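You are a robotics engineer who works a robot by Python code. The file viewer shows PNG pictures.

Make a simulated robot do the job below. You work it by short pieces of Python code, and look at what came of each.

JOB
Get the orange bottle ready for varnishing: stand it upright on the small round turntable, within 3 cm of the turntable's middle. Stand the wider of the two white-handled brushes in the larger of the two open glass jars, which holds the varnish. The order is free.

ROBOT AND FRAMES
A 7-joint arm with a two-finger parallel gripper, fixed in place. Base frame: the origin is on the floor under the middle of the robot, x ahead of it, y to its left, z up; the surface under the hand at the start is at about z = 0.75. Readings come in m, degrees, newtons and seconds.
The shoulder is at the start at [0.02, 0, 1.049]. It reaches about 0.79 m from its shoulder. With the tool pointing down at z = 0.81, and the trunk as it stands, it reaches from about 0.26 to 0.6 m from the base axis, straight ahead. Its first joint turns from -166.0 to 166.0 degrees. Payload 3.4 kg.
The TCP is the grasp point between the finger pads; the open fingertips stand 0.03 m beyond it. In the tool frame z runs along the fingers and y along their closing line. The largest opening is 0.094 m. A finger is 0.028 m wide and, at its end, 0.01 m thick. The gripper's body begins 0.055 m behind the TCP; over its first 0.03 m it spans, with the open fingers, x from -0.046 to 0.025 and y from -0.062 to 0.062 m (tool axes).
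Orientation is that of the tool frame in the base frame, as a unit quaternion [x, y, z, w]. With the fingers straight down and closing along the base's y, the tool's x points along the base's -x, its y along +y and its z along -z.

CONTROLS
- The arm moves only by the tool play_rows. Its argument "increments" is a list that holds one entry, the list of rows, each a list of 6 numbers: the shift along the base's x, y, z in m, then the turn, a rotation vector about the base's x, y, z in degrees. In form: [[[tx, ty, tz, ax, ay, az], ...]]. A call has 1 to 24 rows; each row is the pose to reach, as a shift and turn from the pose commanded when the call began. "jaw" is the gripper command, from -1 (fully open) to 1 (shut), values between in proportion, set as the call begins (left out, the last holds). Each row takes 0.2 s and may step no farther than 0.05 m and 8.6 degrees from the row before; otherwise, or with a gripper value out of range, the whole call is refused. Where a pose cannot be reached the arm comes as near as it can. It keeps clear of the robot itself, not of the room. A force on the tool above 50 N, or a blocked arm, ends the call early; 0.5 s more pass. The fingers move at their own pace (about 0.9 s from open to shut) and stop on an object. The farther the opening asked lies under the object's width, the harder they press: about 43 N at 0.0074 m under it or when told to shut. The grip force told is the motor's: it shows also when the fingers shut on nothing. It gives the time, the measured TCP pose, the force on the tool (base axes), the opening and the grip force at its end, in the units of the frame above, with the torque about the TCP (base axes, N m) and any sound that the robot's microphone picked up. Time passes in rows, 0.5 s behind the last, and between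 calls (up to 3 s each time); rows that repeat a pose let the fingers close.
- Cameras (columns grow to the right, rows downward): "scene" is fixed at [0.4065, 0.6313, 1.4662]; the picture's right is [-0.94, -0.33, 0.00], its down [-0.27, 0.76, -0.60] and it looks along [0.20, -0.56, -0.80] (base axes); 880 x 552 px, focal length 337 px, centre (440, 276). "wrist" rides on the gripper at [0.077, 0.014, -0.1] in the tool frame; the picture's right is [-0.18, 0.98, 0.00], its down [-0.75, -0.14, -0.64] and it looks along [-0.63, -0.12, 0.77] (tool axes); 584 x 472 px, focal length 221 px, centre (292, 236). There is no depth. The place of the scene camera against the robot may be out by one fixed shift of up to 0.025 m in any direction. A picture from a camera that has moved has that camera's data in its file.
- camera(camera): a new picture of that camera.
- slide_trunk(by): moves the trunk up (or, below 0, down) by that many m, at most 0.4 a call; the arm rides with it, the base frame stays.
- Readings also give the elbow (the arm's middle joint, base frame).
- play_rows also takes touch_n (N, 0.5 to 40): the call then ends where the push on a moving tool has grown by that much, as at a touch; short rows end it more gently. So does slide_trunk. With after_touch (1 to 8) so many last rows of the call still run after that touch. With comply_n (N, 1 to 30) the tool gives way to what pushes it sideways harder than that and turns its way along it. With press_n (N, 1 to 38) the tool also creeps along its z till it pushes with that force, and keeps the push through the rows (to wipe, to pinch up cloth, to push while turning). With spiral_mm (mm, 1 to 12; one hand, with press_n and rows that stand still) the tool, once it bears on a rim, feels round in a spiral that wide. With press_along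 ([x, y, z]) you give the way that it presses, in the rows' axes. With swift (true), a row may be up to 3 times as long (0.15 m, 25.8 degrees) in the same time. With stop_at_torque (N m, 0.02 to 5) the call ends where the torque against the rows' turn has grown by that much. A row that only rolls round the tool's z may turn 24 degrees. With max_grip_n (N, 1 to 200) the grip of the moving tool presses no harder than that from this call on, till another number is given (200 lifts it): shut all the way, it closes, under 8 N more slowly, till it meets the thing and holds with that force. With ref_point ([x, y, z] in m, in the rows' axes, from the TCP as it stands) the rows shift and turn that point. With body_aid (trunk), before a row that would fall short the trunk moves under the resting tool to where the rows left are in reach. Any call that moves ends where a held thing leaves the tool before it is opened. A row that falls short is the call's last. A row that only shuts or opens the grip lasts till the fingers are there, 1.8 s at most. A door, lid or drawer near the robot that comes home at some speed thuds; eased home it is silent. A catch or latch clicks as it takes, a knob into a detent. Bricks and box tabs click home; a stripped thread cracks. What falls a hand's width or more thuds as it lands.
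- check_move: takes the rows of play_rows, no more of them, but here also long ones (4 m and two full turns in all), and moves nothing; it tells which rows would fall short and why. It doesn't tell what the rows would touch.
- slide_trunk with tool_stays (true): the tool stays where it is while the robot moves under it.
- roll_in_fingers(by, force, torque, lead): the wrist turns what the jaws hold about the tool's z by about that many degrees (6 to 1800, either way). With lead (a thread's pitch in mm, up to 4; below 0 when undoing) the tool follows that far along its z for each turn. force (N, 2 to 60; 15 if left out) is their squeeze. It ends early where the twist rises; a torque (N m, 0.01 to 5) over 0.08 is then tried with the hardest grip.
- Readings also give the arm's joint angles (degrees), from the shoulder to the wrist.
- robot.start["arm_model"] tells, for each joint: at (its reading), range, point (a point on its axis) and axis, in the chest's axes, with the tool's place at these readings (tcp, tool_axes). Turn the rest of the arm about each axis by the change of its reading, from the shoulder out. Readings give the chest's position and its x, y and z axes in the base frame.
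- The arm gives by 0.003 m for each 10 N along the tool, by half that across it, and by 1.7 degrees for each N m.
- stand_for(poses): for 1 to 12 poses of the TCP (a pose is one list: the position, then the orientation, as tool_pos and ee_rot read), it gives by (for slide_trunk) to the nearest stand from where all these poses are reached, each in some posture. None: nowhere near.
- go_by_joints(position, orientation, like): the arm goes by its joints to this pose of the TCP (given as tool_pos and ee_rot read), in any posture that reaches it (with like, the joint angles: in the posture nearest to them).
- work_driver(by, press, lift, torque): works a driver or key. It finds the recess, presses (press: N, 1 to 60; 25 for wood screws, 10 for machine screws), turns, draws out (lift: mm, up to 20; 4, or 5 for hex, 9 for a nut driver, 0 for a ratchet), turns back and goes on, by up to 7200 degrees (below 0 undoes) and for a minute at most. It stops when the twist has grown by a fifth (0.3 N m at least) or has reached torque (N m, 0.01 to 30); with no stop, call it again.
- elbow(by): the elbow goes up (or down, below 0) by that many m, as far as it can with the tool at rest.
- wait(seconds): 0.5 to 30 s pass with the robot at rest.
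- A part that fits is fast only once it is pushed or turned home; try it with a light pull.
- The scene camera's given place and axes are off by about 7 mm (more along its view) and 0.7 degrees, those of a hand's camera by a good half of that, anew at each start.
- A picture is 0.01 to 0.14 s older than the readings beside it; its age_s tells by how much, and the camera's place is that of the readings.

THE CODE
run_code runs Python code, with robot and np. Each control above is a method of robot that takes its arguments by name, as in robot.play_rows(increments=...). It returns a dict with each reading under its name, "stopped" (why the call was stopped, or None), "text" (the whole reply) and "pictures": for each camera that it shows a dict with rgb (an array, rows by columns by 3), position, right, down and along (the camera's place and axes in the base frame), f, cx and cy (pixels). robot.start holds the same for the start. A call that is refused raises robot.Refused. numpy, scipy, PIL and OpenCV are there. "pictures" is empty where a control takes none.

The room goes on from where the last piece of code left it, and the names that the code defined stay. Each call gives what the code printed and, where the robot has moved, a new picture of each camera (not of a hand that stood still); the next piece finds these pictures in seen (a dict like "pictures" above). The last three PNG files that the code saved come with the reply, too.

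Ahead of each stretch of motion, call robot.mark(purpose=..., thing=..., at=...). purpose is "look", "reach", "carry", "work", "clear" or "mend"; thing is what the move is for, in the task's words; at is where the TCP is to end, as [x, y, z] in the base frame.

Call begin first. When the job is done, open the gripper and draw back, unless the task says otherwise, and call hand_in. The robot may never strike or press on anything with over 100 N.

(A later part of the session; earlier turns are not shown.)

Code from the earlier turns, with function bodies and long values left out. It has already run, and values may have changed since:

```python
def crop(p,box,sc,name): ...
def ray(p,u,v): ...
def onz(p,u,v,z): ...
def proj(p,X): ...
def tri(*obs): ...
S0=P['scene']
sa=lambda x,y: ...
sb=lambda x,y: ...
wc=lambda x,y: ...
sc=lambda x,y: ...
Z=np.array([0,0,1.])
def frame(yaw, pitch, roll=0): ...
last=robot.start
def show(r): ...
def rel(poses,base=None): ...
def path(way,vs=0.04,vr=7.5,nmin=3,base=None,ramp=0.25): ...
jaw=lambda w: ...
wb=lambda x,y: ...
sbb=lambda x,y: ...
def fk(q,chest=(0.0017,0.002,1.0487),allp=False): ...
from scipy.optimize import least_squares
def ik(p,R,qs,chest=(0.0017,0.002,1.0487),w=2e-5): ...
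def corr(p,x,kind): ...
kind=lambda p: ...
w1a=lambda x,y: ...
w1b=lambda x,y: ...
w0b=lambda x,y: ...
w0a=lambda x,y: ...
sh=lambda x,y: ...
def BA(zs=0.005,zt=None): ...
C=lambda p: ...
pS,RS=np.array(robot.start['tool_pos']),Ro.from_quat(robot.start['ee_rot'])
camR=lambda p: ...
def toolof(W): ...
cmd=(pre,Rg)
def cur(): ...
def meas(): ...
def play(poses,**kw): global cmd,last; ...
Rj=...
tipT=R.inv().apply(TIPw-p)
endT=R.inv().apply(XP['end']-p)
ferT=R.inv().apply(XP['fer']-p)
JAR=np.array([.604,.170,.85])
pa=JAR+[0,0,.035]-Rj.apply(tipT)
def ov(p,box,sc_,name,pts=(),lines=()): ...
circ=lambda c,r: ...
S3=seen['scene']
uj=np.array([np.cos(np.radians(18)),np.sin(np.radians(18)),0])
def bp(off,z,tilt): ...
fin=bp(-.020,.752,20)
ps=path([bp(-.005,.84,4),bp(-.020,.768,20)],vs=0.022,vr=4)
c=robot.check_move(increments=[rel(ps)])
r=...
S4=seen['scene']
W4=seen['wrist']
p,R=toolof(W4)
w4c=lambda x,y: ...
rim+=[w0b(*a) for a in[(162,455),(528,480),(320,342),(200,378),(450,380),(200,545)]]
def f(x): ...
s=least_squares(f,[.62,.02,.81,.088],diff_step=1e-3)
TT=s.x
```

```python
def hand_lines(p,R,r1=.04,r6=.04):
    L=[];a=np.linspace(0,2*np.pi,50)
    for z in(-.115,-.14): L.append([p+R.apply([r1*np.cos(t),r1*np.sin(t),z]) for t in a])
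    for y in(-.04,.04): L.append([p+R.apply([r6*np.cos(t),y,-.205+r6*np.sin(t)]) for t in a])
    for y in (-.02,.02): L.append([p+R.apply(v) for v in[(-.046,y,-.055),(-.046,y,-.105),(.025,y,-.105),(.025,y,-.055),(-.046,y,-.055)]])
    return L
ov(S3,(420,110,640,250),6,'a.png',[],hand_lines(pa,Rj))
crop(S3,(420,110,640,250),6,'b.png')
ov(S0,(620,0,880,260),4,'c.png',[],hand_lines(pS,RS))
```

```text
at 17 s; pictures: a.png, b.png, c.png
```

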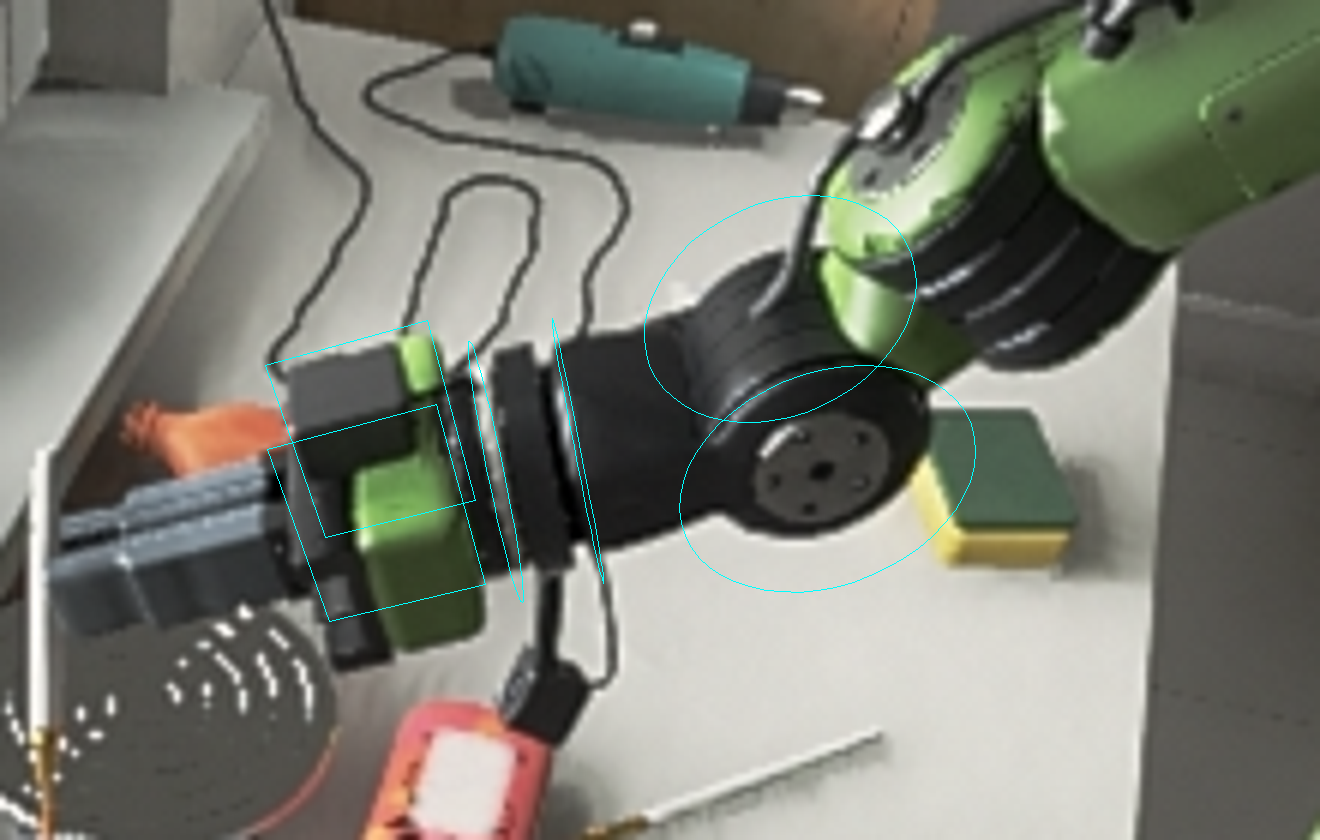

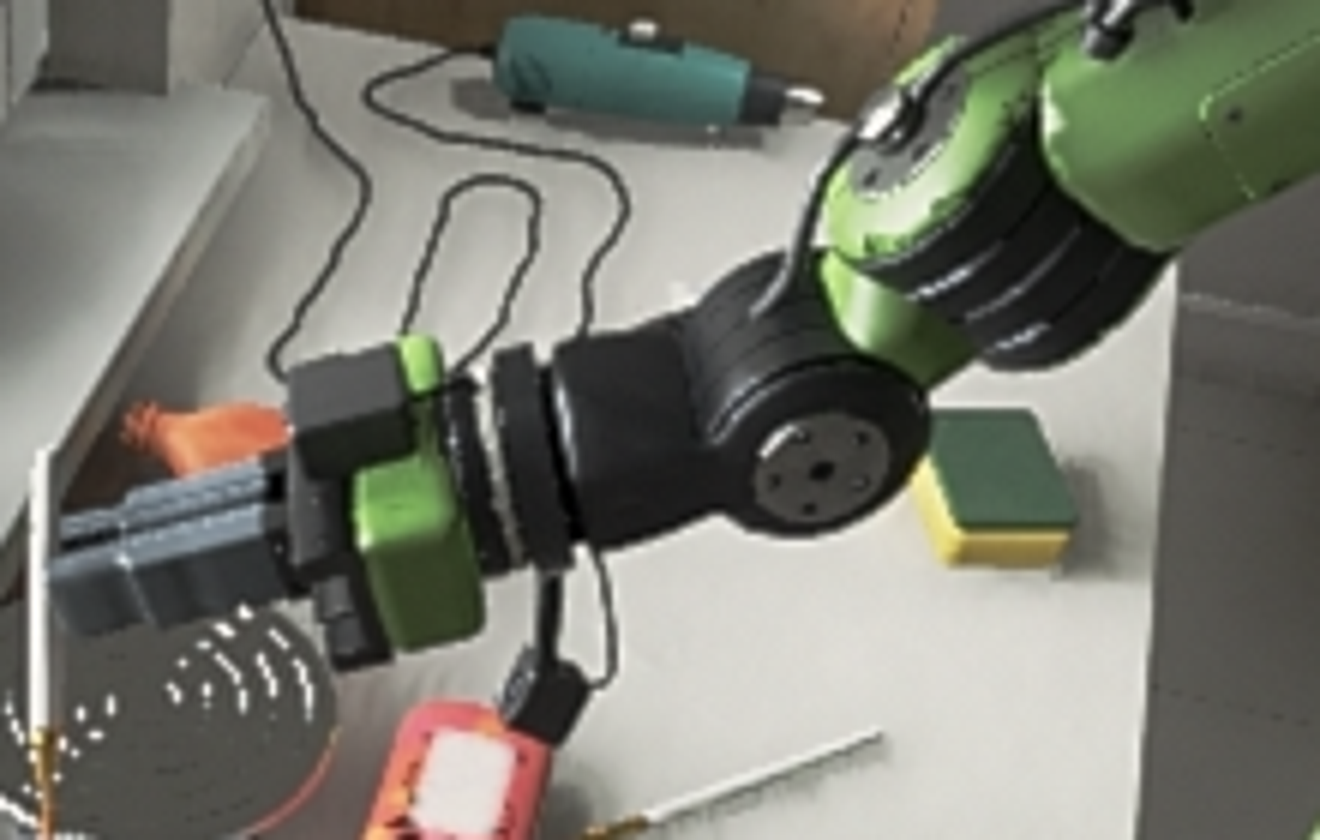

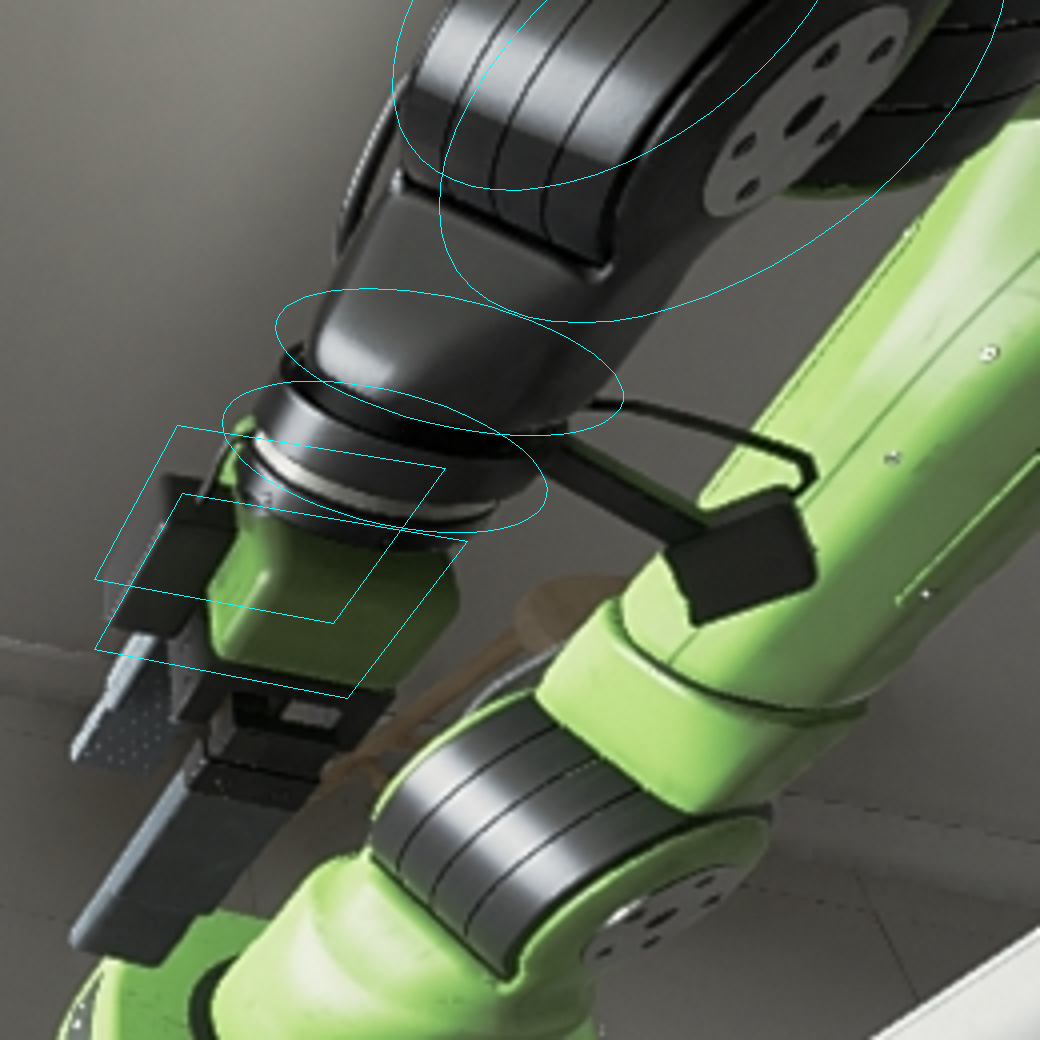

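```python
B0=np.array([.533,-.190,.7685]);yo=-8.
def gpose(s,pit,h=0.008,B0=B0,yo=yo):
    ub=np.array([np.cos(np.radians(yo)),np.sin(np.radians(yo)),0]);R=frame(yo,pit,180)
    return (B0+s*ub-h*R.apply([0,0,1]),R)
def ppose(s,pit,yw,h=0.008,dz=0):
    R=frame(yw,pit-90,180);return (TT[:3]+[0,0,s+dz]-h*R.apply([0,0,1]),R)
for dzc in(0,-.08,-.12,-.16):
  ch=np.array([.002,.0016,1.048+dzc])
  for s_,pit in[(.08,75),(.09,72),(.095,70)]:
    q,e=ik(*gpose(s_,pit),np.array([20,80,0,35,0,45,160.]),ch)
    p,R=gpose(s_,pit);q1,e1=ik(p+[-.02,0,.08],R,q,ch)
    q2,e2=ik(*ppose(s_,pit,-8),np.array([0,70,0,95,0,-95,160.]),ch)
    p,R=ppose(s_,pit,-8)
    print(dzc,s_,pit,q.round(0),round(e,4),q1[3].round(0),q2.round(0),round(e2,4),'box',(p+R.apply([-.046,0,-.095])).round(3),'wrist',(p+R.apply([0,0,-.205])).round(3))
```

```text
0 0.08 75 [ 21.  83.   4.  33.   2.  50. 166.] 0.0 52.0 [  6.  79.  16.  93.  -5. -98. 157.] 0.0 box [0.534 0.034 0.823] wrist [0.417 0.05  0.838]
0 0.09 72 [ 21.  83.   5.  33.   1.  46. 166.] 0.0 52.0 [   5.   79.   15.   92.   -6. -100.  158.] 0.0 box [0.538 0.033 0.828] wrist [0.42  0.05  0.838]
0 0.095 70 [ 21.  83.   5.  35.   1.  43. 166.] 0.0 53.0 [   4.   80.   14.   91.   -6. -101.  159.] 0.0 box [0.541 0.033 0.83 ] wrist [0.423 0.049 0.836]
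-0.08 0.08 75 [ 21.  73.   5.  38.   2.  55. 166.] 0.0 48.0 [ 11.  68.  23. 102.  -6. -94. 151.] 0.0 box [0.534 0.034 0.823] wrist [0.417 0.05  0.838]
-0.08 0.09 72 [ 21.  73.   5.  38.   2.  51. 166.] 0.0 48.0 [  9.  67.  21. 101.  -7. -96. 153.] 0.0 box [0.538 0.033 0.828] wrist [0.42  0.05  0.838]
-0.08 0.095 70 [ 21.  72.   5.  40.   1.  48. 166.] 0.0 50.0 [  8.  67.  19. 101.  -7. -98. 154.] 0.0 box [0.541 0.033 0.83 ] wrist [0.423 0.049 0.836]
-0.12 0.08 75 [ 21.  69.   5.  36.   3.  60. 166.] 0.0 42.0 [ 15.  63.  29. 105.  -6. -91. 147.] 0.0 box [0.534 0.034 0.823] wrist [0.417 0.05  0.838]
-0.12 0.09 72 [ 21.  69.   5.  37.   2.  56. 166.] 0.0 43.0 [ 13.  62.  26. 104.  -7. -94. 149.] 0.0 box [0.538 0.033 0.828] wrist [0.42  0.05  0.838]
-0.12 0.095 70 [ 21.  69.   6.  39.   2.  53. 166.] 0.0 45.0 [ 11.  62.  24. 104.  -7. -95. 151.] 0.0 box [0.541 0.033 0.83 ] wrist [0.423 0.049 0.836]
-0.16 0.08 75 [ 21.  68.   4.  31.   3.  67. 166.] 0.0 32.0 [ 21.  59.  39. 107.  -3. -88. 143.] 0.0 box [0.534 0.034 0.823] wrist [0.417 0.05  0.838]
-0.16 0.09 72 [ 21.  68.   5.  32.   3.  63. 166.] 0.0 34.0 [ 18.  58.  34. 106.  -5. -90. 145.] 0.0 box [0.538 0.033 0.828] wrist [0.42  0.05  0.838]
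-0.16 0.095 70 [ 21.  67.   6.  35.   2.  59. 166.] 0.0 36.0 [ 16.  57.  31. 106.  -6. -91. 147.] 0.0 box [0.541 0.033 0.83 ] wrist [0.423 0.049 0.836]
at 17 s; pictures: none, as the robot has not moved
```

```python
p,R=cur();zt=R.apply([0,0,1])
back=(p-0.07*zt+[0,0,.02],R)
for s_,pit in[(.09,72),(.08,75)]:
  for yw in(-8,-15):
    g=gpose(s_,pit);pg2=(g[0]-0.09*g[1].apply([0,0,1]),g[1])
    pl=ppose(s_,pit,yw)
    way=[back,([.51,0,1.0],frame(5,58,90)),pg2,g,(g[0]+[-.02,0,.08],g[1]),([.59,-.13,.95],frame(-8,25,180)),(pl[0]+[0,0,.04],pl[1]),pl,(pl[0]+[0,0,-.01],pl[1]),(pl[0]+[-.06,.008,.05],frame(yw,-8,180))]
    print(s_,pit,yw,robot.check_move(increments=[rel(way)])['text'])
```

```text
0.09 72 -8 every row is in reach
0.09 72 -15 every row is in reach
0.08 75 -8 every row is in reach
0.08 75 -15 every row is in reach
at 17 s; pictures: scene, wrist
```

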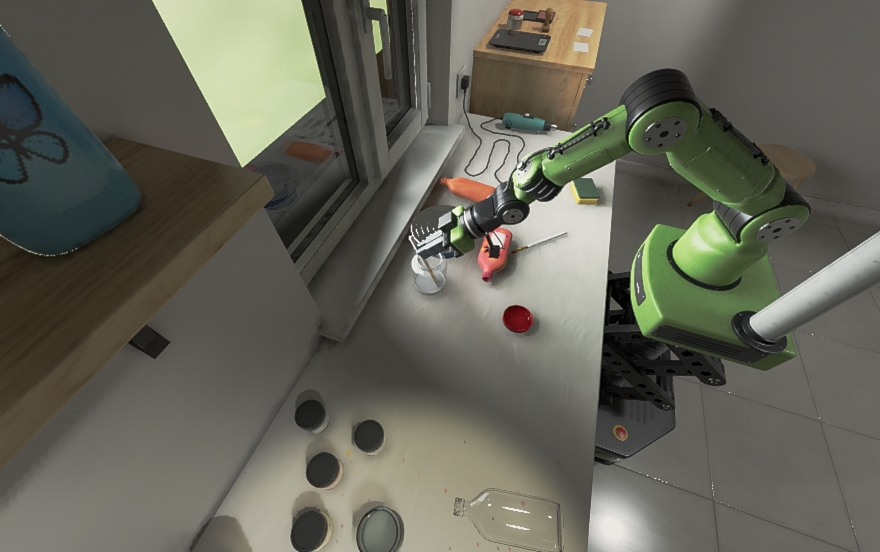

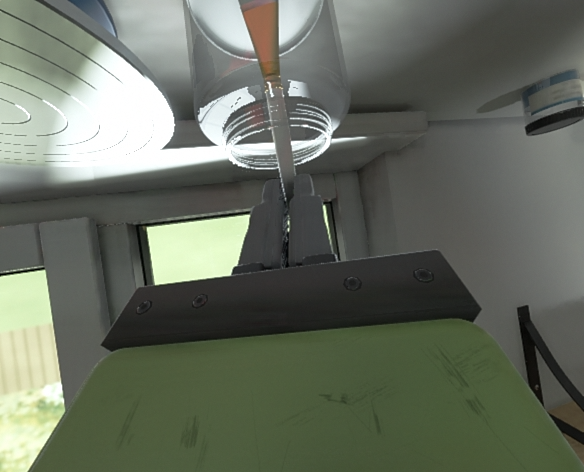

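```python
p,R=cur();back=(p-0.06*R.apply([0,0,1])+[0,0,.015],R)
robot.mark(purpose="clear",thing="wider white-handled brush",at=[float(v) for v in back[0]])
r=play([(p,R)]+path([back],vs=0.025),jaw=jaw(0.04))
```

```text
{'stopped': None, 'time': 18.9, 'tool_pos': [0.5565, 0.154, 0.9461], 'ee_rot': [-0.141, 0.896, 0.067, 0.416], 'force': [-0.3, 0.6, -0.1], 'wrist_torque': [-0.03, 0.01, 0.0], 'width': 0.0406, 'grasp_force': 0.2, 'joint angles': [-20.8, 39.5, -10.0, 107.7, -8.5, -17.0, -0.7], 'elbow': [0.2403, 0.0774, 1.2764], "joints allow a turn about the tool's z of": [180.0, -180.0], 'trunk travel left (down, up)': [-0.168, 0.218], 'chest position': [0.0019, 0.0014, 1.0478]}
at 19 s; pictures: scene, wrist
```

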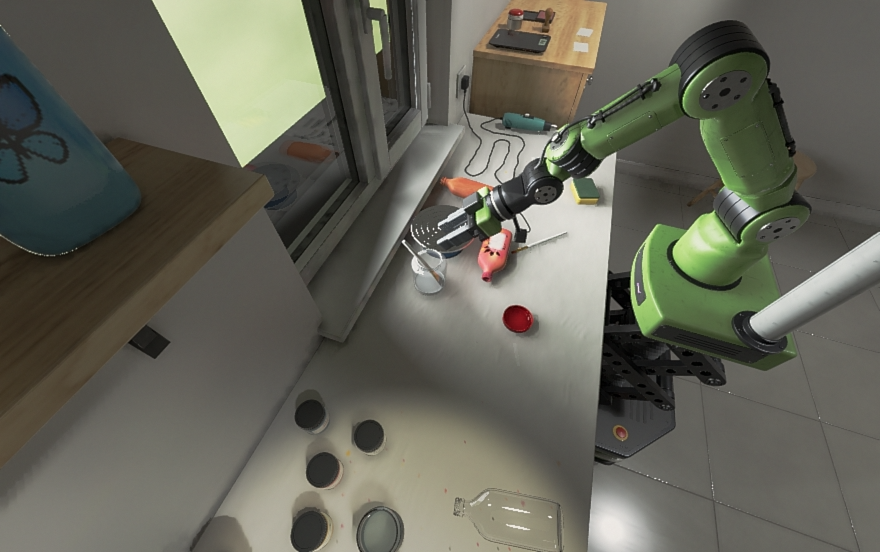

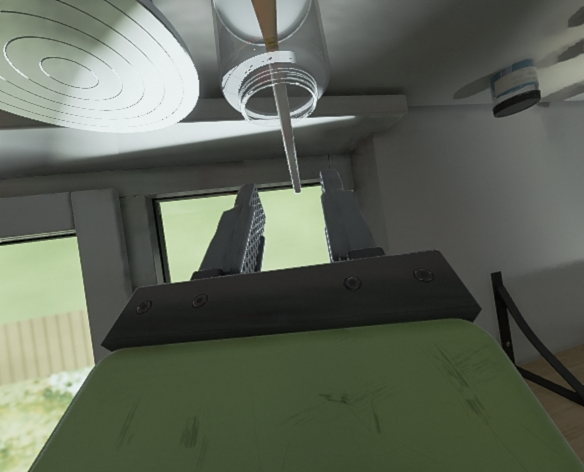

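```python
W5=seen['wrist'];S5=seen['scene']
print('tt centre',tri((C(W5),70.5,73.5),(C(S0),400+347/8,165+493/8)))
g=gpose(.09,72);pg2=(g[0]-0.10*g[1].apply([0,0,1]),g[1])
robot.mark(purpose="reach",thing="orange bottle",at=[float(v) for v in g[0]])
ps=path([([.548,.07,.965],frame(11,49,45)),([.555,-.025,.965],frame(3,58,90)),([.572,-.12,.935],frame(-3,66,135)),pg2],vs=0.04,vr=10.)
print(len(ps));c=robot.check_move(increments=[rel(ps)]);print(c['text'])
if 'every row' in c['text'] and len(ps)<=24: play(ps,jaw=-1,swift=True)
```

```text
tt centre (array([0.6212, 0.0203, 0.8104]), [0.0008, 0.0008])
23
every row is in reach
{'stopped': None, 'time': 24.1, 'tool_pos': [0.5877, -0.1982, 0.8707], 'ee_rot': [0.986, -0.068, 0.154, 0.007], 'force': [0.5, -0.3, -0.5], 'wrist_torque': [0.02, 0.01, -0.07], 'width': 0.0935, 'grasp_force': 0.1, 'joint angles': [24.7, 62.5, 11.1, 58.4, 7.3, 41.8, 161.1], 'elbow': [0.2948, -0.1211, 1.1684], "joints allow a turn about the tool's z of": [70.0, -360.0], 'trunk travel left (down, up)': [-0.168, 0.218], 'chest position': [0.0014, 0.0007, 1.0487]}
at 24 s; pictures: scene, wrist
```

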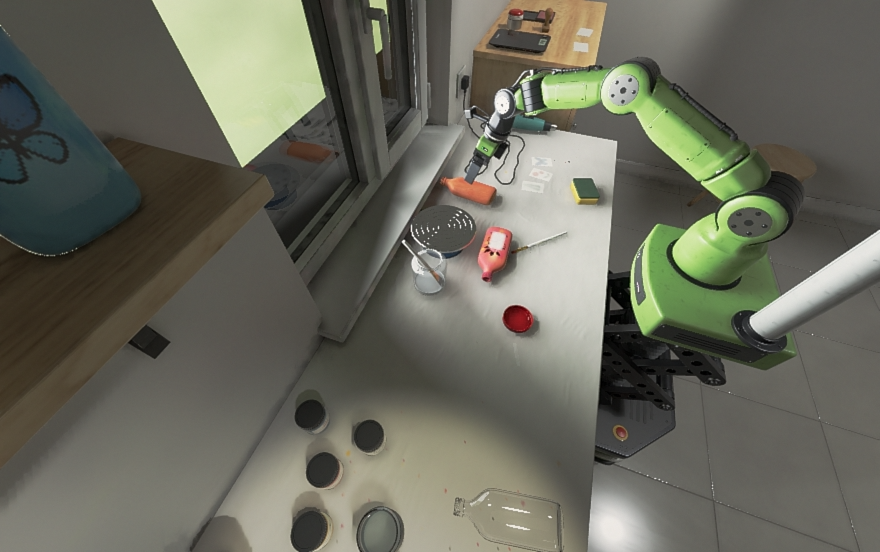

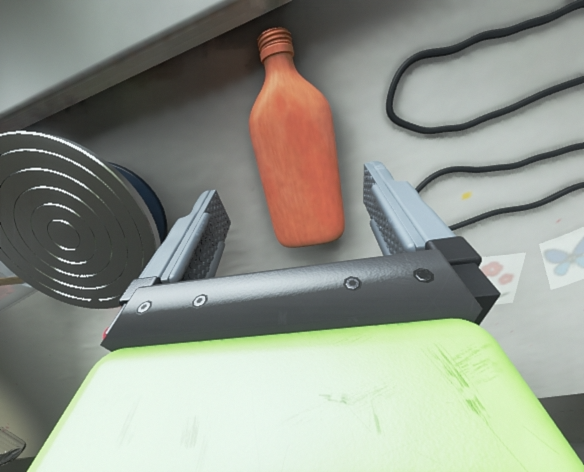

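```python
import cv2
W6=seen['wrist'];S6=seen['scene'];print(toolof(W6)[0],cmd[0],(toolof(W6)[1]*cmd[1].inv()).as_rotvec(degrees=True))
def atcmd(W,pose,k=.6):
    q=dict(W);p,R=toolof(W);q['position']=W['position']+k*(pose[0]-p);return q
W6=atcmd(W6,cmd)
def omask(p,box):
    im=np.asarray(p['rgb']).astype(float);s_=4
    sub=cv2.resize(im[box[1]:box[3],box[0]:box[2]],None,fx=s_,fy=s_,interpolation=cv2.INTER_CUBIC)
    m=((sub[...,0]-sub[...,2])/(sub[...,0]+sub[...,2]+30)>0.2).astype(np.uint8)
    c=max(cv2.findContours(m,cv2.RETR_EXTERNAL,cv2.CHAIN_APPROX_NONE)[0],key=cv2.contourArea)[:,0]
    return (c+.5)/s_+box[:2]
cw=omask(W6,(230,15,360,255));cs=omask(S0,(435,170,505,212))
Xw=np.array([onz(C(W6),a,b,.7685) for a,b in cw])
ub=np.array([np.cos(np.radians(yo)),np.sin(np.radians(yo)),0]);vb=np.cross(Z,ub)
a=(Xw-B0)@ub;b=(Xw-B0)@vb;print(a.min(),a.max())
for s_ in np.arange(0,.19,.01):
    m=abs(a-s_)<.002
    if m.any(): print(round(s_,2),b[m].min().round(4),b[m].max().round(4),'mid',((b[m].min()+b[m].max())/2).round(4),'w',(b[m].max()-b[m].min()).round(4))
print('tt',tri((C(W5),70.5,73.5),(C(W6),65.5,235),(C(S0),400+347/8,165+493/8)))
crop(W6,(200,10,400,270),4,'a.png')
```

```text
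[ 0.58515267 -0.19843173  0.87051167] [ 0.58907508 -0.19788084  0.8712141 ] [ 0.56026543 -0.03800082  0.29230156]
-0.008052216446169066 0.18267826784223942
0.0 -0.0393 0.0299 mid -0.0047 w 0.0691
0.01 -0.042 0.0321 mid -0.0049 w 0.0741
0.02 -0.0423 0.0327 mid -0.0048 w 0.075
0.03 -0.042 0.033 mid -0.0045 w 0.075
0.04 -0.0418 0.0333 mid -0.0043 w 0.0751
0.05 -0.0415 0.0336 mid -0.004 w 0.0751
0.06 -0.0414 0.0339 mid -0.0037 w 0.0753
0.07 -0.041 0.0342 mid -0.0034 w 0.0752
0.08 -0.0407 0.0344 mid -0.0032 w 0.0751
0.09 -0.0404 0.0345 mid -0.0029 w 0.075
0.1 -0.0402 0.0348 mid -0.0027 w 0.0751
0.11 -0.0399 0.0351 mid -0.0024 w 0.075
0.12 -0.039 0.0342 mid -0.0024 w 0.0732
0.13 -0.0352 0.0305 mid -0.0023 w 0.0657
0.14 -0.027 0.0226 mid -0.0022 w 0.0496
0.15 -0.0173 0.014 mid -0.0017 w 0.0313
0.16 -0.0147 0.0132 mid -0.0007 w 0.0278
0.17 -0.0146 0.0137 mid -0.0005 w 0.0283
0.18 -0.0123 0.0125 mid 0.0001 w 0.0247
tt (array([0.6201, 0.0207, 0.8109]), [0.0009, 0.0012, 0.0012])
at 24 s; pictures: a.png
```

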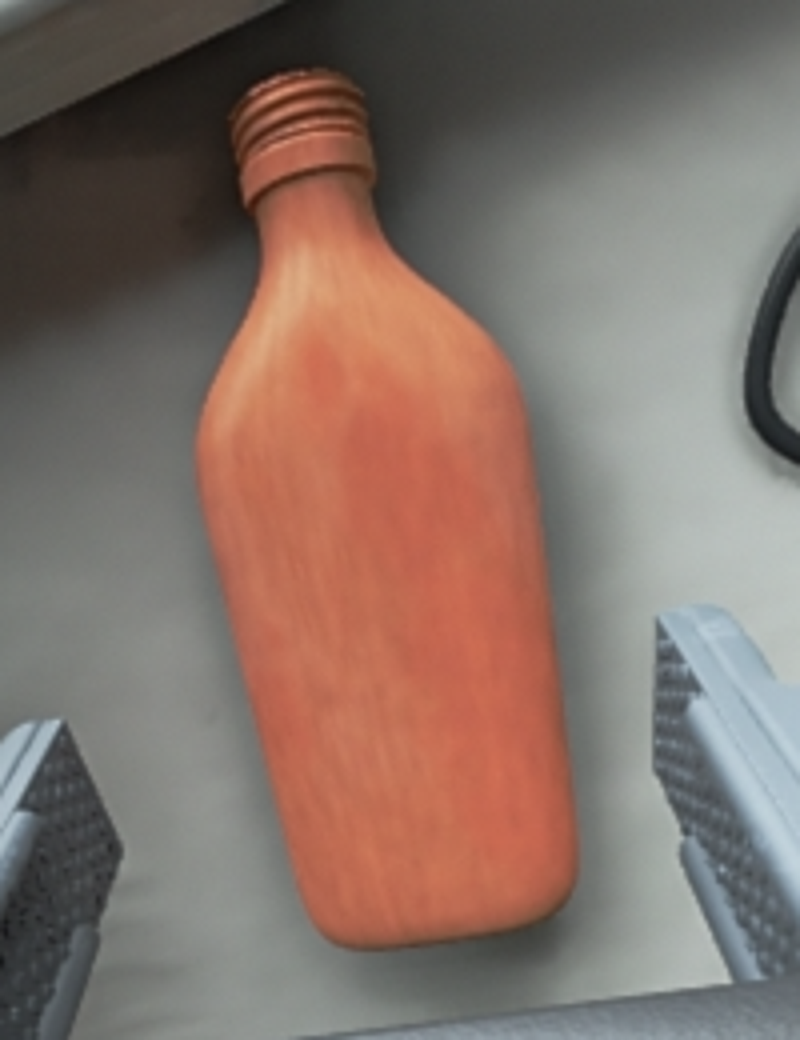

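```python
B1=B0-0.001*ub-0.0052*vb;yo1=-6.6;TT[:3]=[.6205,.0207,.811]
SG,PIT,H=.092,72,.018
g=gpose(SG,PIT,H,B1,yo1);zt=g[1].apply([0,0,1]);print(g[0],g[0]+g[1].apply([-.014,0,.03]))
robot.mark(purpose="reach",thing="orange bottle",at=[float(v) for v in g[0]])
ps=path([(g[0]-0.05*zt,g[1]),g],vs=0.016)
c=robot.check_move(increments=[rel(ps)]);print(len(ps),c['text'])
if 'every row' in c['text']: play(ps)
```

```text
[ 0.61715088 -0.20494512  0.78561902] [ 0.6131334  -0.20448028  0.75276108]
8 every row is in reach
{'stopped': None, 'time': 26.6, 'tool_pos': [0.6179, -0.2045, 0.7856], 'ee_rot': [0.987, -0.056, 0.153, 0.008], 'force': [0.1, 0.0, 0.4], 'wrist_torque': [-0.02, 0.05, -0.02], 'width': 0.0935, 'grasp_force': 0.0, 'joint angles': [22.0, 81.4, 9.4, 34.5, 6.7, 46.8, 158.8], 'elbow': [0.3224, -0.116, 1.0636], "joints allow a turn about the tool's z of": [40.0, -360.0], 'trunk travel left (down, up)': [-0.168, 0.218], 'chest position': [0.0016, 0.0007, 1.0486]}
at 27 s; pictures: scene, wrist
```

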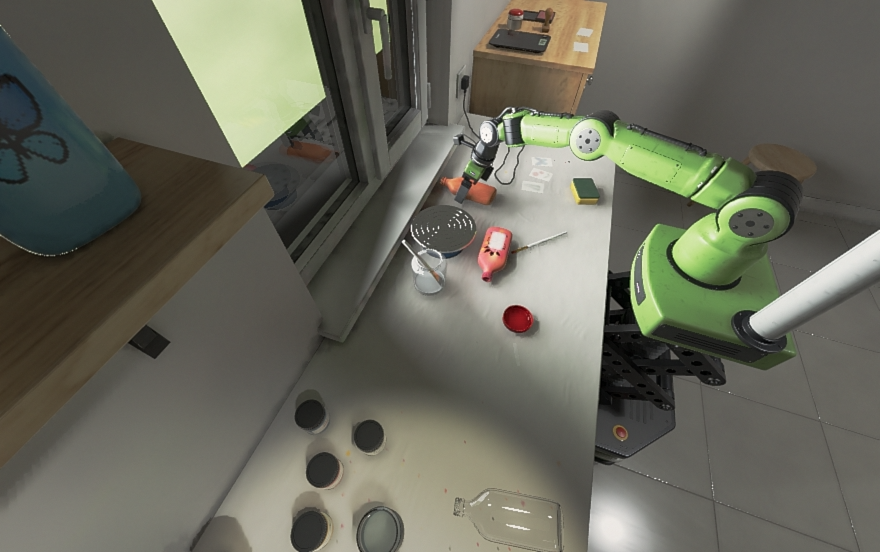

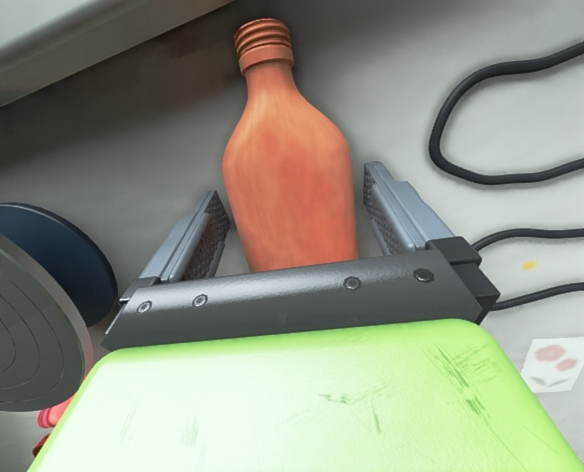

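```python
W7=seen['wrist']
r=play([g],jaw=1,max_grip_n=38)
```

```text
{'stopped': None, 'time': 27.9, 'tool_pos': [0.6176, -0.2046, 0.7855], 'ee_rot': [0.986, -0.054, 0.155, 0.007], 'force': [-0.8, 0.1, 1.3], 'mean force': [0.08, -0.23, 0.4], 'wrist_torque': [-0.03, -0.05, -0.01], 'width': 0.0738, 'grasp_force': 38.1, 'joint angles': [22.3, 80.8, 9.9, 36.0, 6.7, 45.7, 158.7], 'elbow': [0.3217, -0.1171, 1.0692], "joints allow a turn about the tool's z of": [40.0, -360.0], 'trunk travel left (down, up)': [-0.168, 0.218], 'chest position': [0.0014, 0.0008, 1.0487]}
at 28 s; pictures: scene, wrist
```

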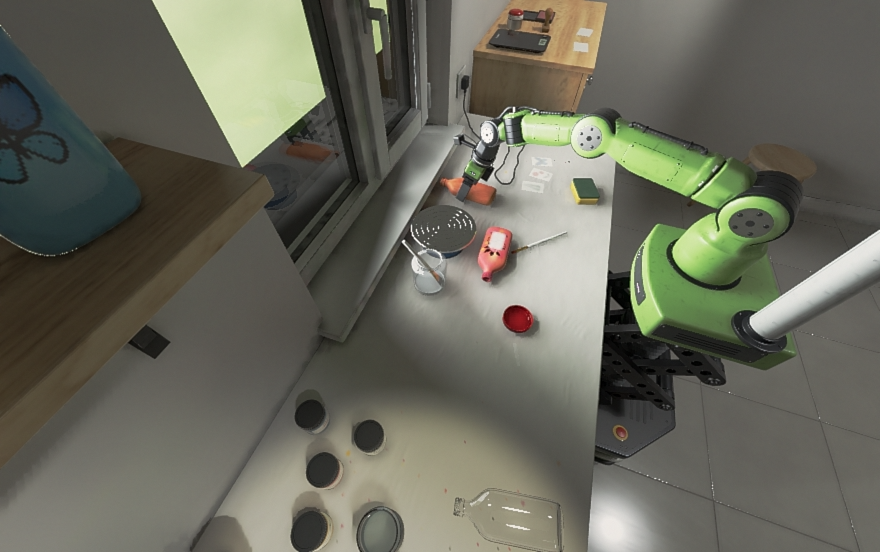

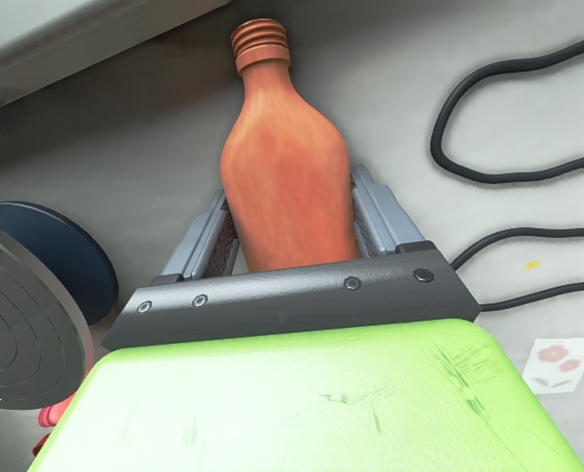

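```python
W8=seen['wrist']
baseT=g[1].inv().apply(B1-g[0]);ub1=np.array([np.cos(np.radians(yo1)),np.sin(np.radians(yo1)),0]);axT=g[1].inv().apply(ub1)
YW=-8
pl=ppose(SG,PIT,YW,H);print(pl[0],pl[0]+pl[1].apply(baseT),pl[1].apply(axT))
robot.mark(purpose="carry",thing="orange bottle",at=[float(v) for v in pl[0]])
ps=path([(g[0]+[-.008,.001,.05],frame(yo1,70,180)),([.60,-.165,.915],frame(-7,42,180)),([.60,-.075,.95],frame(-7.5,8,180)),(pl[0]+[0,0,.03],pl[1])],vs=0.025,vr=5.5)
print(len(ps));print(np.array([np.r_[p+R.apply(baseT),p+R.apply([0,0,-.205])] for p,R in ps]).round(3))
c=robot.check_move(increments=[rel(ps+[pl])]);print(c['text'])
if 'every row' in c['text']: play(ps)
```

```text
[0.60354758 0.02308251 0.89743769] [0.6205 0.0207 0.811 ] [ 2.18254492e-16 -1.08568675e-17  1.00000000e+00]
21
[[ 0.53  -0.195  0.776  0.552 -0.198  0.988]
 [ 0.528 -0.195  0.791  0.547 -0.197  1.003]
 [ 0.524 -0.194  0.813  0.54  -0.196  1.025]
 [ 0.524 -0.192  0.825  0.522 -0.192  1.038]
 [ 0.524 -0.187  0.835  0.504 -0.184  1.047]
 [ 0.525 -0.179  0.844  0.486 -0.175  1.053]
 [ 0.528 -0.171  0.851  0.47  -0.164  1.056]
 [ 0.532 -0.161  0.856  0.455 -0.152  1.055]
 [ 0.537 -0.152  0.858  0.443 -0.141  1.049]
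 [ 0.543 -0.142  0.86   0.432 -0.128  1.042]
 [ 0.549 -0.13   0.863  0.422 -0.114  1.033]
 [ 0.556 -0.117  0.865  0.414 -0.098  1.023]
 [ 0.563 -0.102  0.866  0.407 -0.082  1.011]
 [ 0.57  -0.088  0.866  0.402 -0.066  0.996]
 [ 0.578 -0.072  0.865  0.399 -0.049  0.979]
 [ 0.586 -0.056  0.862  0.397 -0.031  0.959]
 [ 0.594 -0.039  0.858  0.398 -0.012  0.938]
 [ 0.603 -0.02   0.854  0.4    0.008  0.915]
 [ 0.612 -0.     0.848  0.405  0.029  0.89 ]
 [ 0.618  0.014  0.843  0.408  0.043  0.873]
 [ 0.62   0.021  0.841  0.41   0.05   0.864]]
every row is in reach
{'stopped': 'stopped in row 8: the held thing left the tool; the commanded pose is now the measured one', 'time': 30.1, 'tool_pos': [0.5983, -0.176, 0.9028], 'ee_rot': [0.933, -0.056, 0.356, 0.021], 'force': [-0.5, 0.4, -0.2], 'wrist_torque': [0.0, 0.02, -0.01], 'width': 0.0319, 'grasp_force': 0.1, 'joint angles': [36.3, 54.4, 29.9, 86.5, 10.7, 1.3, 155.8], 'elbow': [0.2545, -0.153, 1.2102], "joints allow a turn about the tool's z of": [70.0, -360.0], 'trunk travel left (down, up)': [-0.167, 0.218], 'chest position': [0.0011, 0.0006, 1.0484], 'stopped in row 8': 'the held thing left the tool; the commanded pose is now the measured one'}
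at 30 s; pictures: scene, wrist
```

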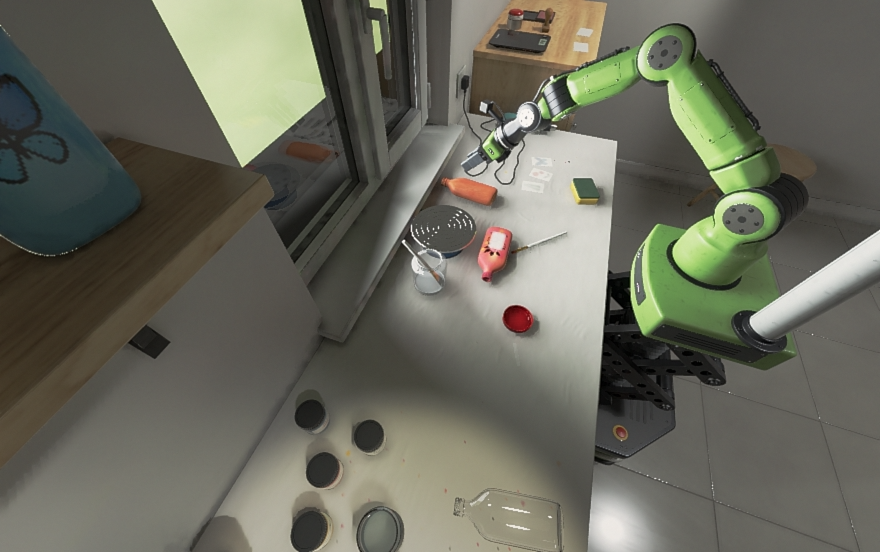

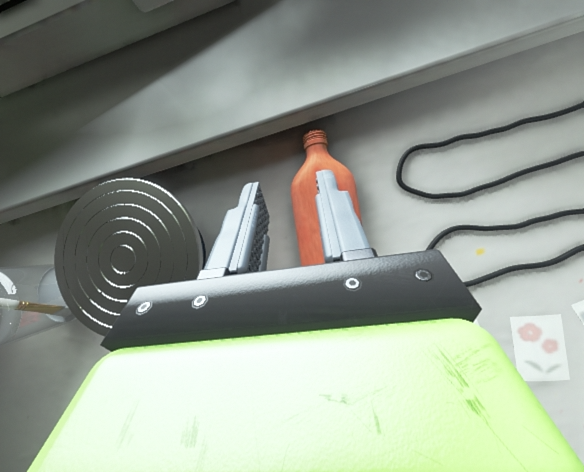

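```python
print(last['text'])
W9=seen['wrist'];S9=seen['scene']
p,R=toolof(W8)
L=[[p+R.apply([sx*.014,sy*.0369,z]) for sx in(-1,1)] for sy in(-1,1) for z in(.03,.02,.01,0,-.01,-.02)]
ov(W8,(150,120,430,290),5,'a.png',[],L)
crop(W7,(150,120,450,290),5,'b.png')
crop(W9,(190,115,390,285),6,'c.png')
```

```text
time: 30.1
tool_pos: [0.5983, -0.176, 0.9028]
ee_rot: [0.933, -0.056, 0.356, 0.021]
force: [-0.5, 0.4, -0.2]
wrist_torque: [0.0, 0.02, -0.01]
width: 0.0319
grasp_force: 0.1
joint angles: [36.3, 54.4, 29.9, 86.5, 10.7, 1.3, 155.8]
elbow: [0.2545, -0.153, 1.2102]
joints allow a turn about the tool's z of: [70.0, -360.0]
trunk travel left (down, up): [-0.167, 0.218]
chest position: [0.0011, 0.0006, 1.0484]
chest axes: [[1.0, 0.0, -0.0017], [0.0, 1.0, 0.0001], [0.0017, -0.0001, 1.0]]
stopped in row 8: the held thing left the tool; the commanded pose is now the measured one
at 30 s; pictures: a.png, b.png, c.png
```

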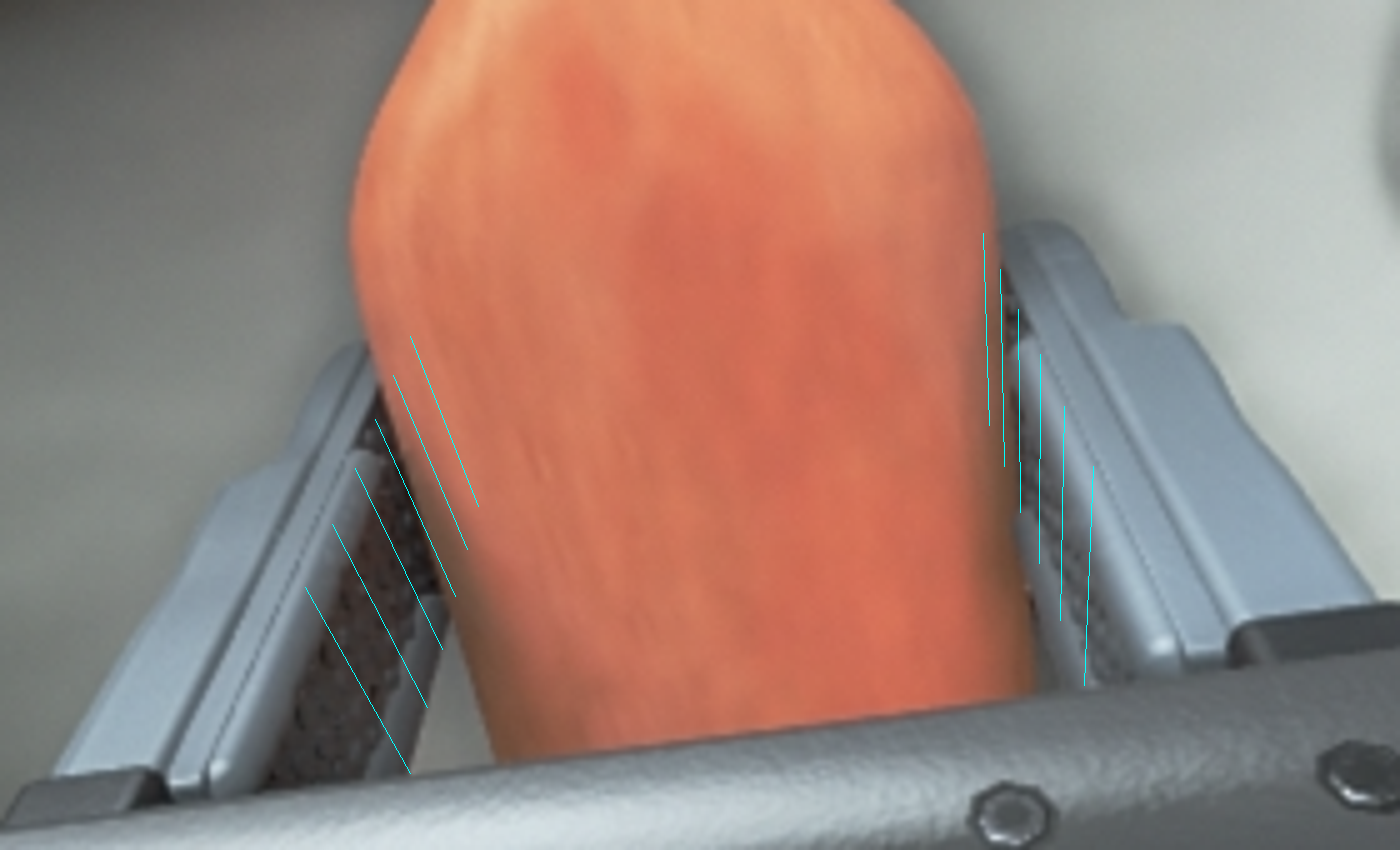

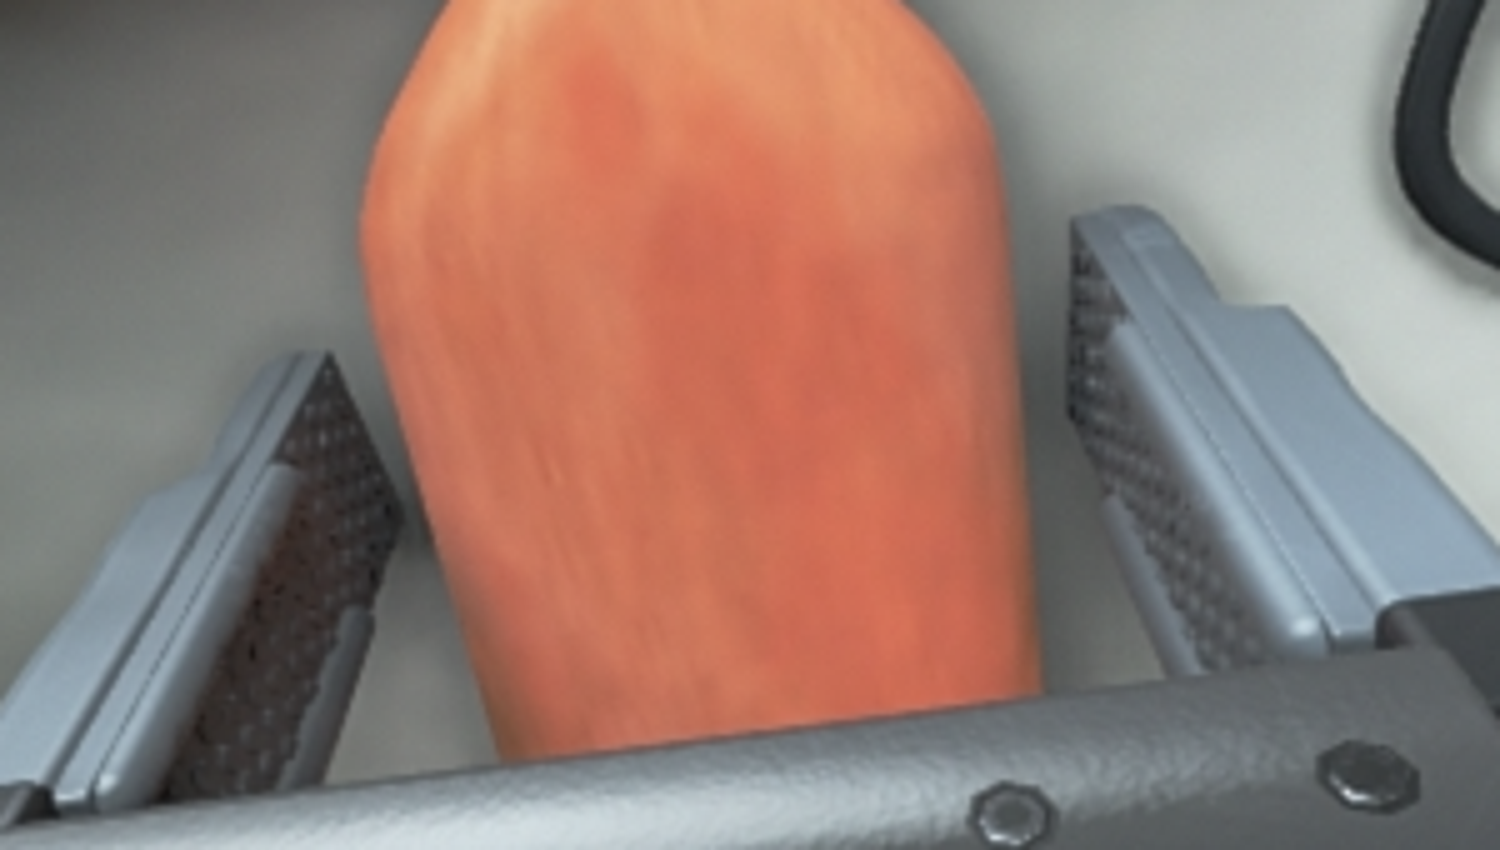

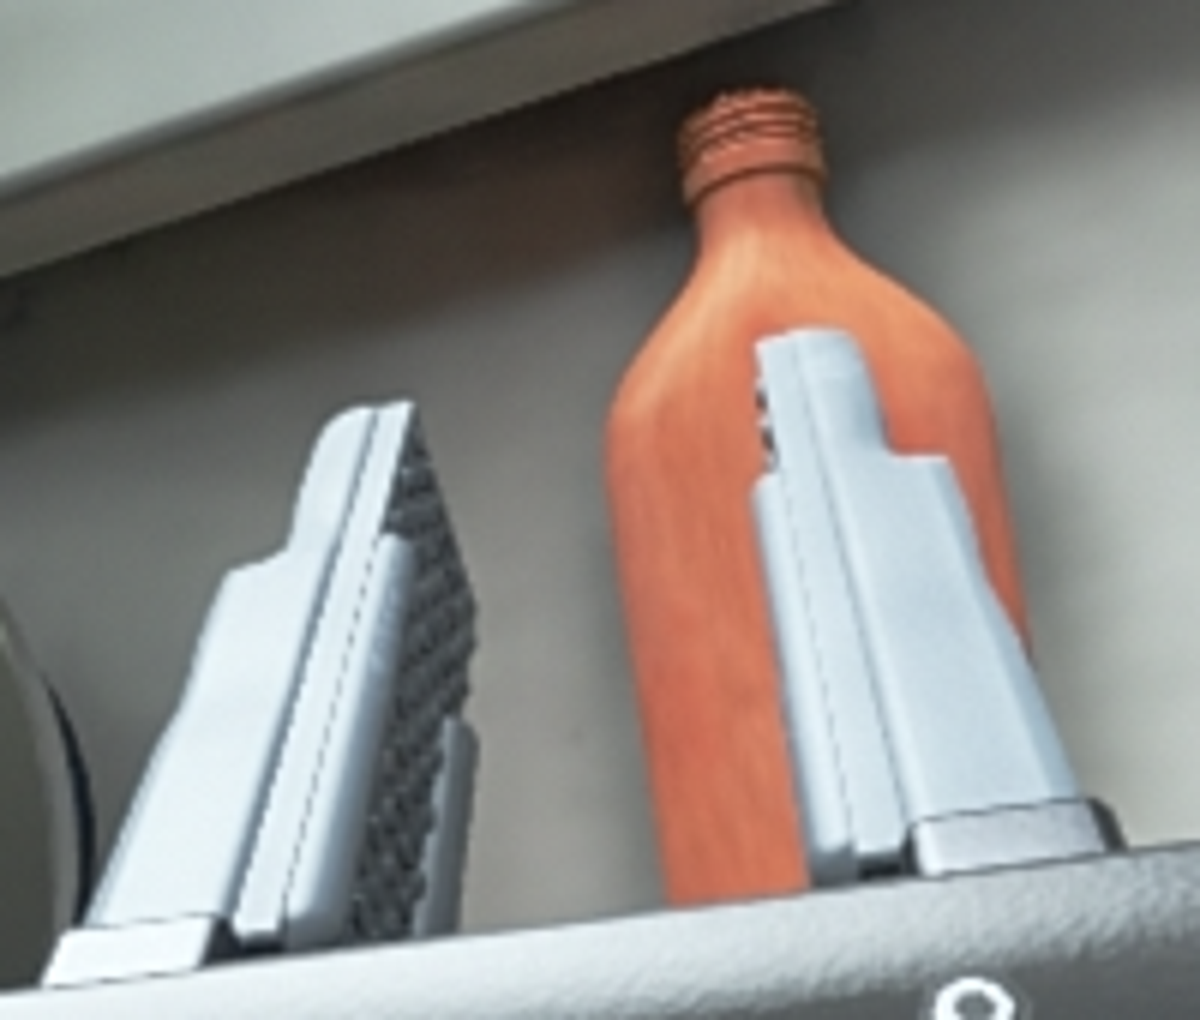

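```python
rr=robot.camera(camera='wrist');print(rr['text']);W9b=rr['pictures']['wrist']
crop(W9b,(190,115,390,285),6,'c.png')
p,R=toolof(W7)
def onplaneT(W,u_,v_,ax,val):
    p,R=toolof(W);o,d=ray(C(W),u_,v_);o=R.inv().apply(o-p);d=R.inv().apply(d);return (o+d*(val-o[ax])/d[ax]).round(4)
for n,(x,y) in dict(tipL=(411,402),ribL0=(384,533),ribL1=(413,543),tipR=(757,345),ribR0=(777,475),ribR1=(753,487),stepR=(886,452),ribRend=(808,865),ribRend0=(852,860)).items():
    print(n,onplaneT(W9,190+x/6,115+y/6,0,.014))
# silhouette fit of the bottle, before the grasp
def body(x,n_a=90):
    bx,by,yw,a_,b_,n_,L_=x
    ub=np.array([np.cos(np.radians(yw)),np.sin(np.radians(yw)),0]);vb=np.cross(Z,ub)
    t=np.linspace(0,2*np.pi,n_a,endpoint=False);cy_=np.sign(np.cos(t))*abs(np.cos(t))**(2/n_);cz=np.sign(np.sin(t))*abs(np.sin(t))**(2/n_)
    return np.concatenate([np.array([bx,by,.7502+b_])+s*ub+np.outer(cy_*(a_-k),vb)+np.outer(cz*(b_-k),Z) for s,k in[(0,.005),(.0015,.0015),(.005,0),(L_,0)]])
c7=omask(W7,(215,10,362,268));c9=omask(W9,(280,120,375,262));cs9=omask(S9,(435,170,505,212))
for nm,W_,c_ in(('W6',W6,cw),('W7',atcmd(W7,g),c7),('W8',atcmd(W8,g),omask(W8,(215,10,362,268))),('W9',W9,c9),('S0',S0,cs),('S9',S9,cs9)):
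    Xw=np.array([onz(C(W_),a,b,.7685) for a,b in c_]);vb1=np.cross(Z,ub1)
    a=(Xw-B1)@ub1;b=(Xw-B1)@vb1
    print(nm,a.min().round(4),a.max().round(4),[(s_,b[abs(a-s_)<.002].min().round(4).item(),b[abs(a-s_)<.002].max().round(4).item()) for s_ in(.03,.06,.1,.165) if (abs(a-s_)<.002).any()])
crop(W7,(215,5,315,105),9,'a.png');crop(W6,(235,15,315,95),11,'b.png')
```

```text
taken
tipL [ 0.014  -0.0192  0.0309]
ribL0 [ 0.014  -0.0187  0.0046]
ribL1 [ 0.014  -0.0157  0.002 ]
tipR [0.014  0.0181 0.0297]
ribR0 [0.014  0.0175 0.0032]
ribR1 [0.014  0.0153 0.0018]
stepR [0.014  0.0272 0.004 ]
ribRend [ 0.014   0.0147 -0.0437]
ribRend0 [ 0.014   0.0174 -0.0438]
W6 -0.0071 0.1838 [(0.03, -0.0375, 0.0374), (0.06, -0.0377, 0.0376), (0.1, -0.0375, 0.0375), (0.165, -0.0136, 0.0152)]
W7 0.0468 0.1834 [(0.06, -0.0385, 0.0378), (0.1, -0.0383, 0.0383), (0.165, -0.014, 0.0139)]
W8 0.0465 0.1838 [(0.06, -0.0378, 0.0388), (0.1, -0.0365, 0.0405), (0.165, -0.0124, 0.0158)]
W9 0.0223 0.1769 [(0.03, 0.0107, 0.0372), (0.06, 0.0106, 0.0372), (0.1, -0.0369, 0.037), (0.165, -0.0134, 0.0145)]
S0 -0.0042 0.1837 [(0.03, -0.0423, 0.0478), (0.06, -0.0433, 0.0472), (0.1, -0.0438, 0.0464), (0.165, -0.0196, 0.0246)]
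S9 -0.0077 0.181 [(0.03, -0.0423, 0.0485), (0.06, -0.0425, 0.0475), (0.1, -0.0434, 0.0471), (0.165, -0.0196, 0.0239)]
at 31 s; pictures: c.png, a.png, b.png
```

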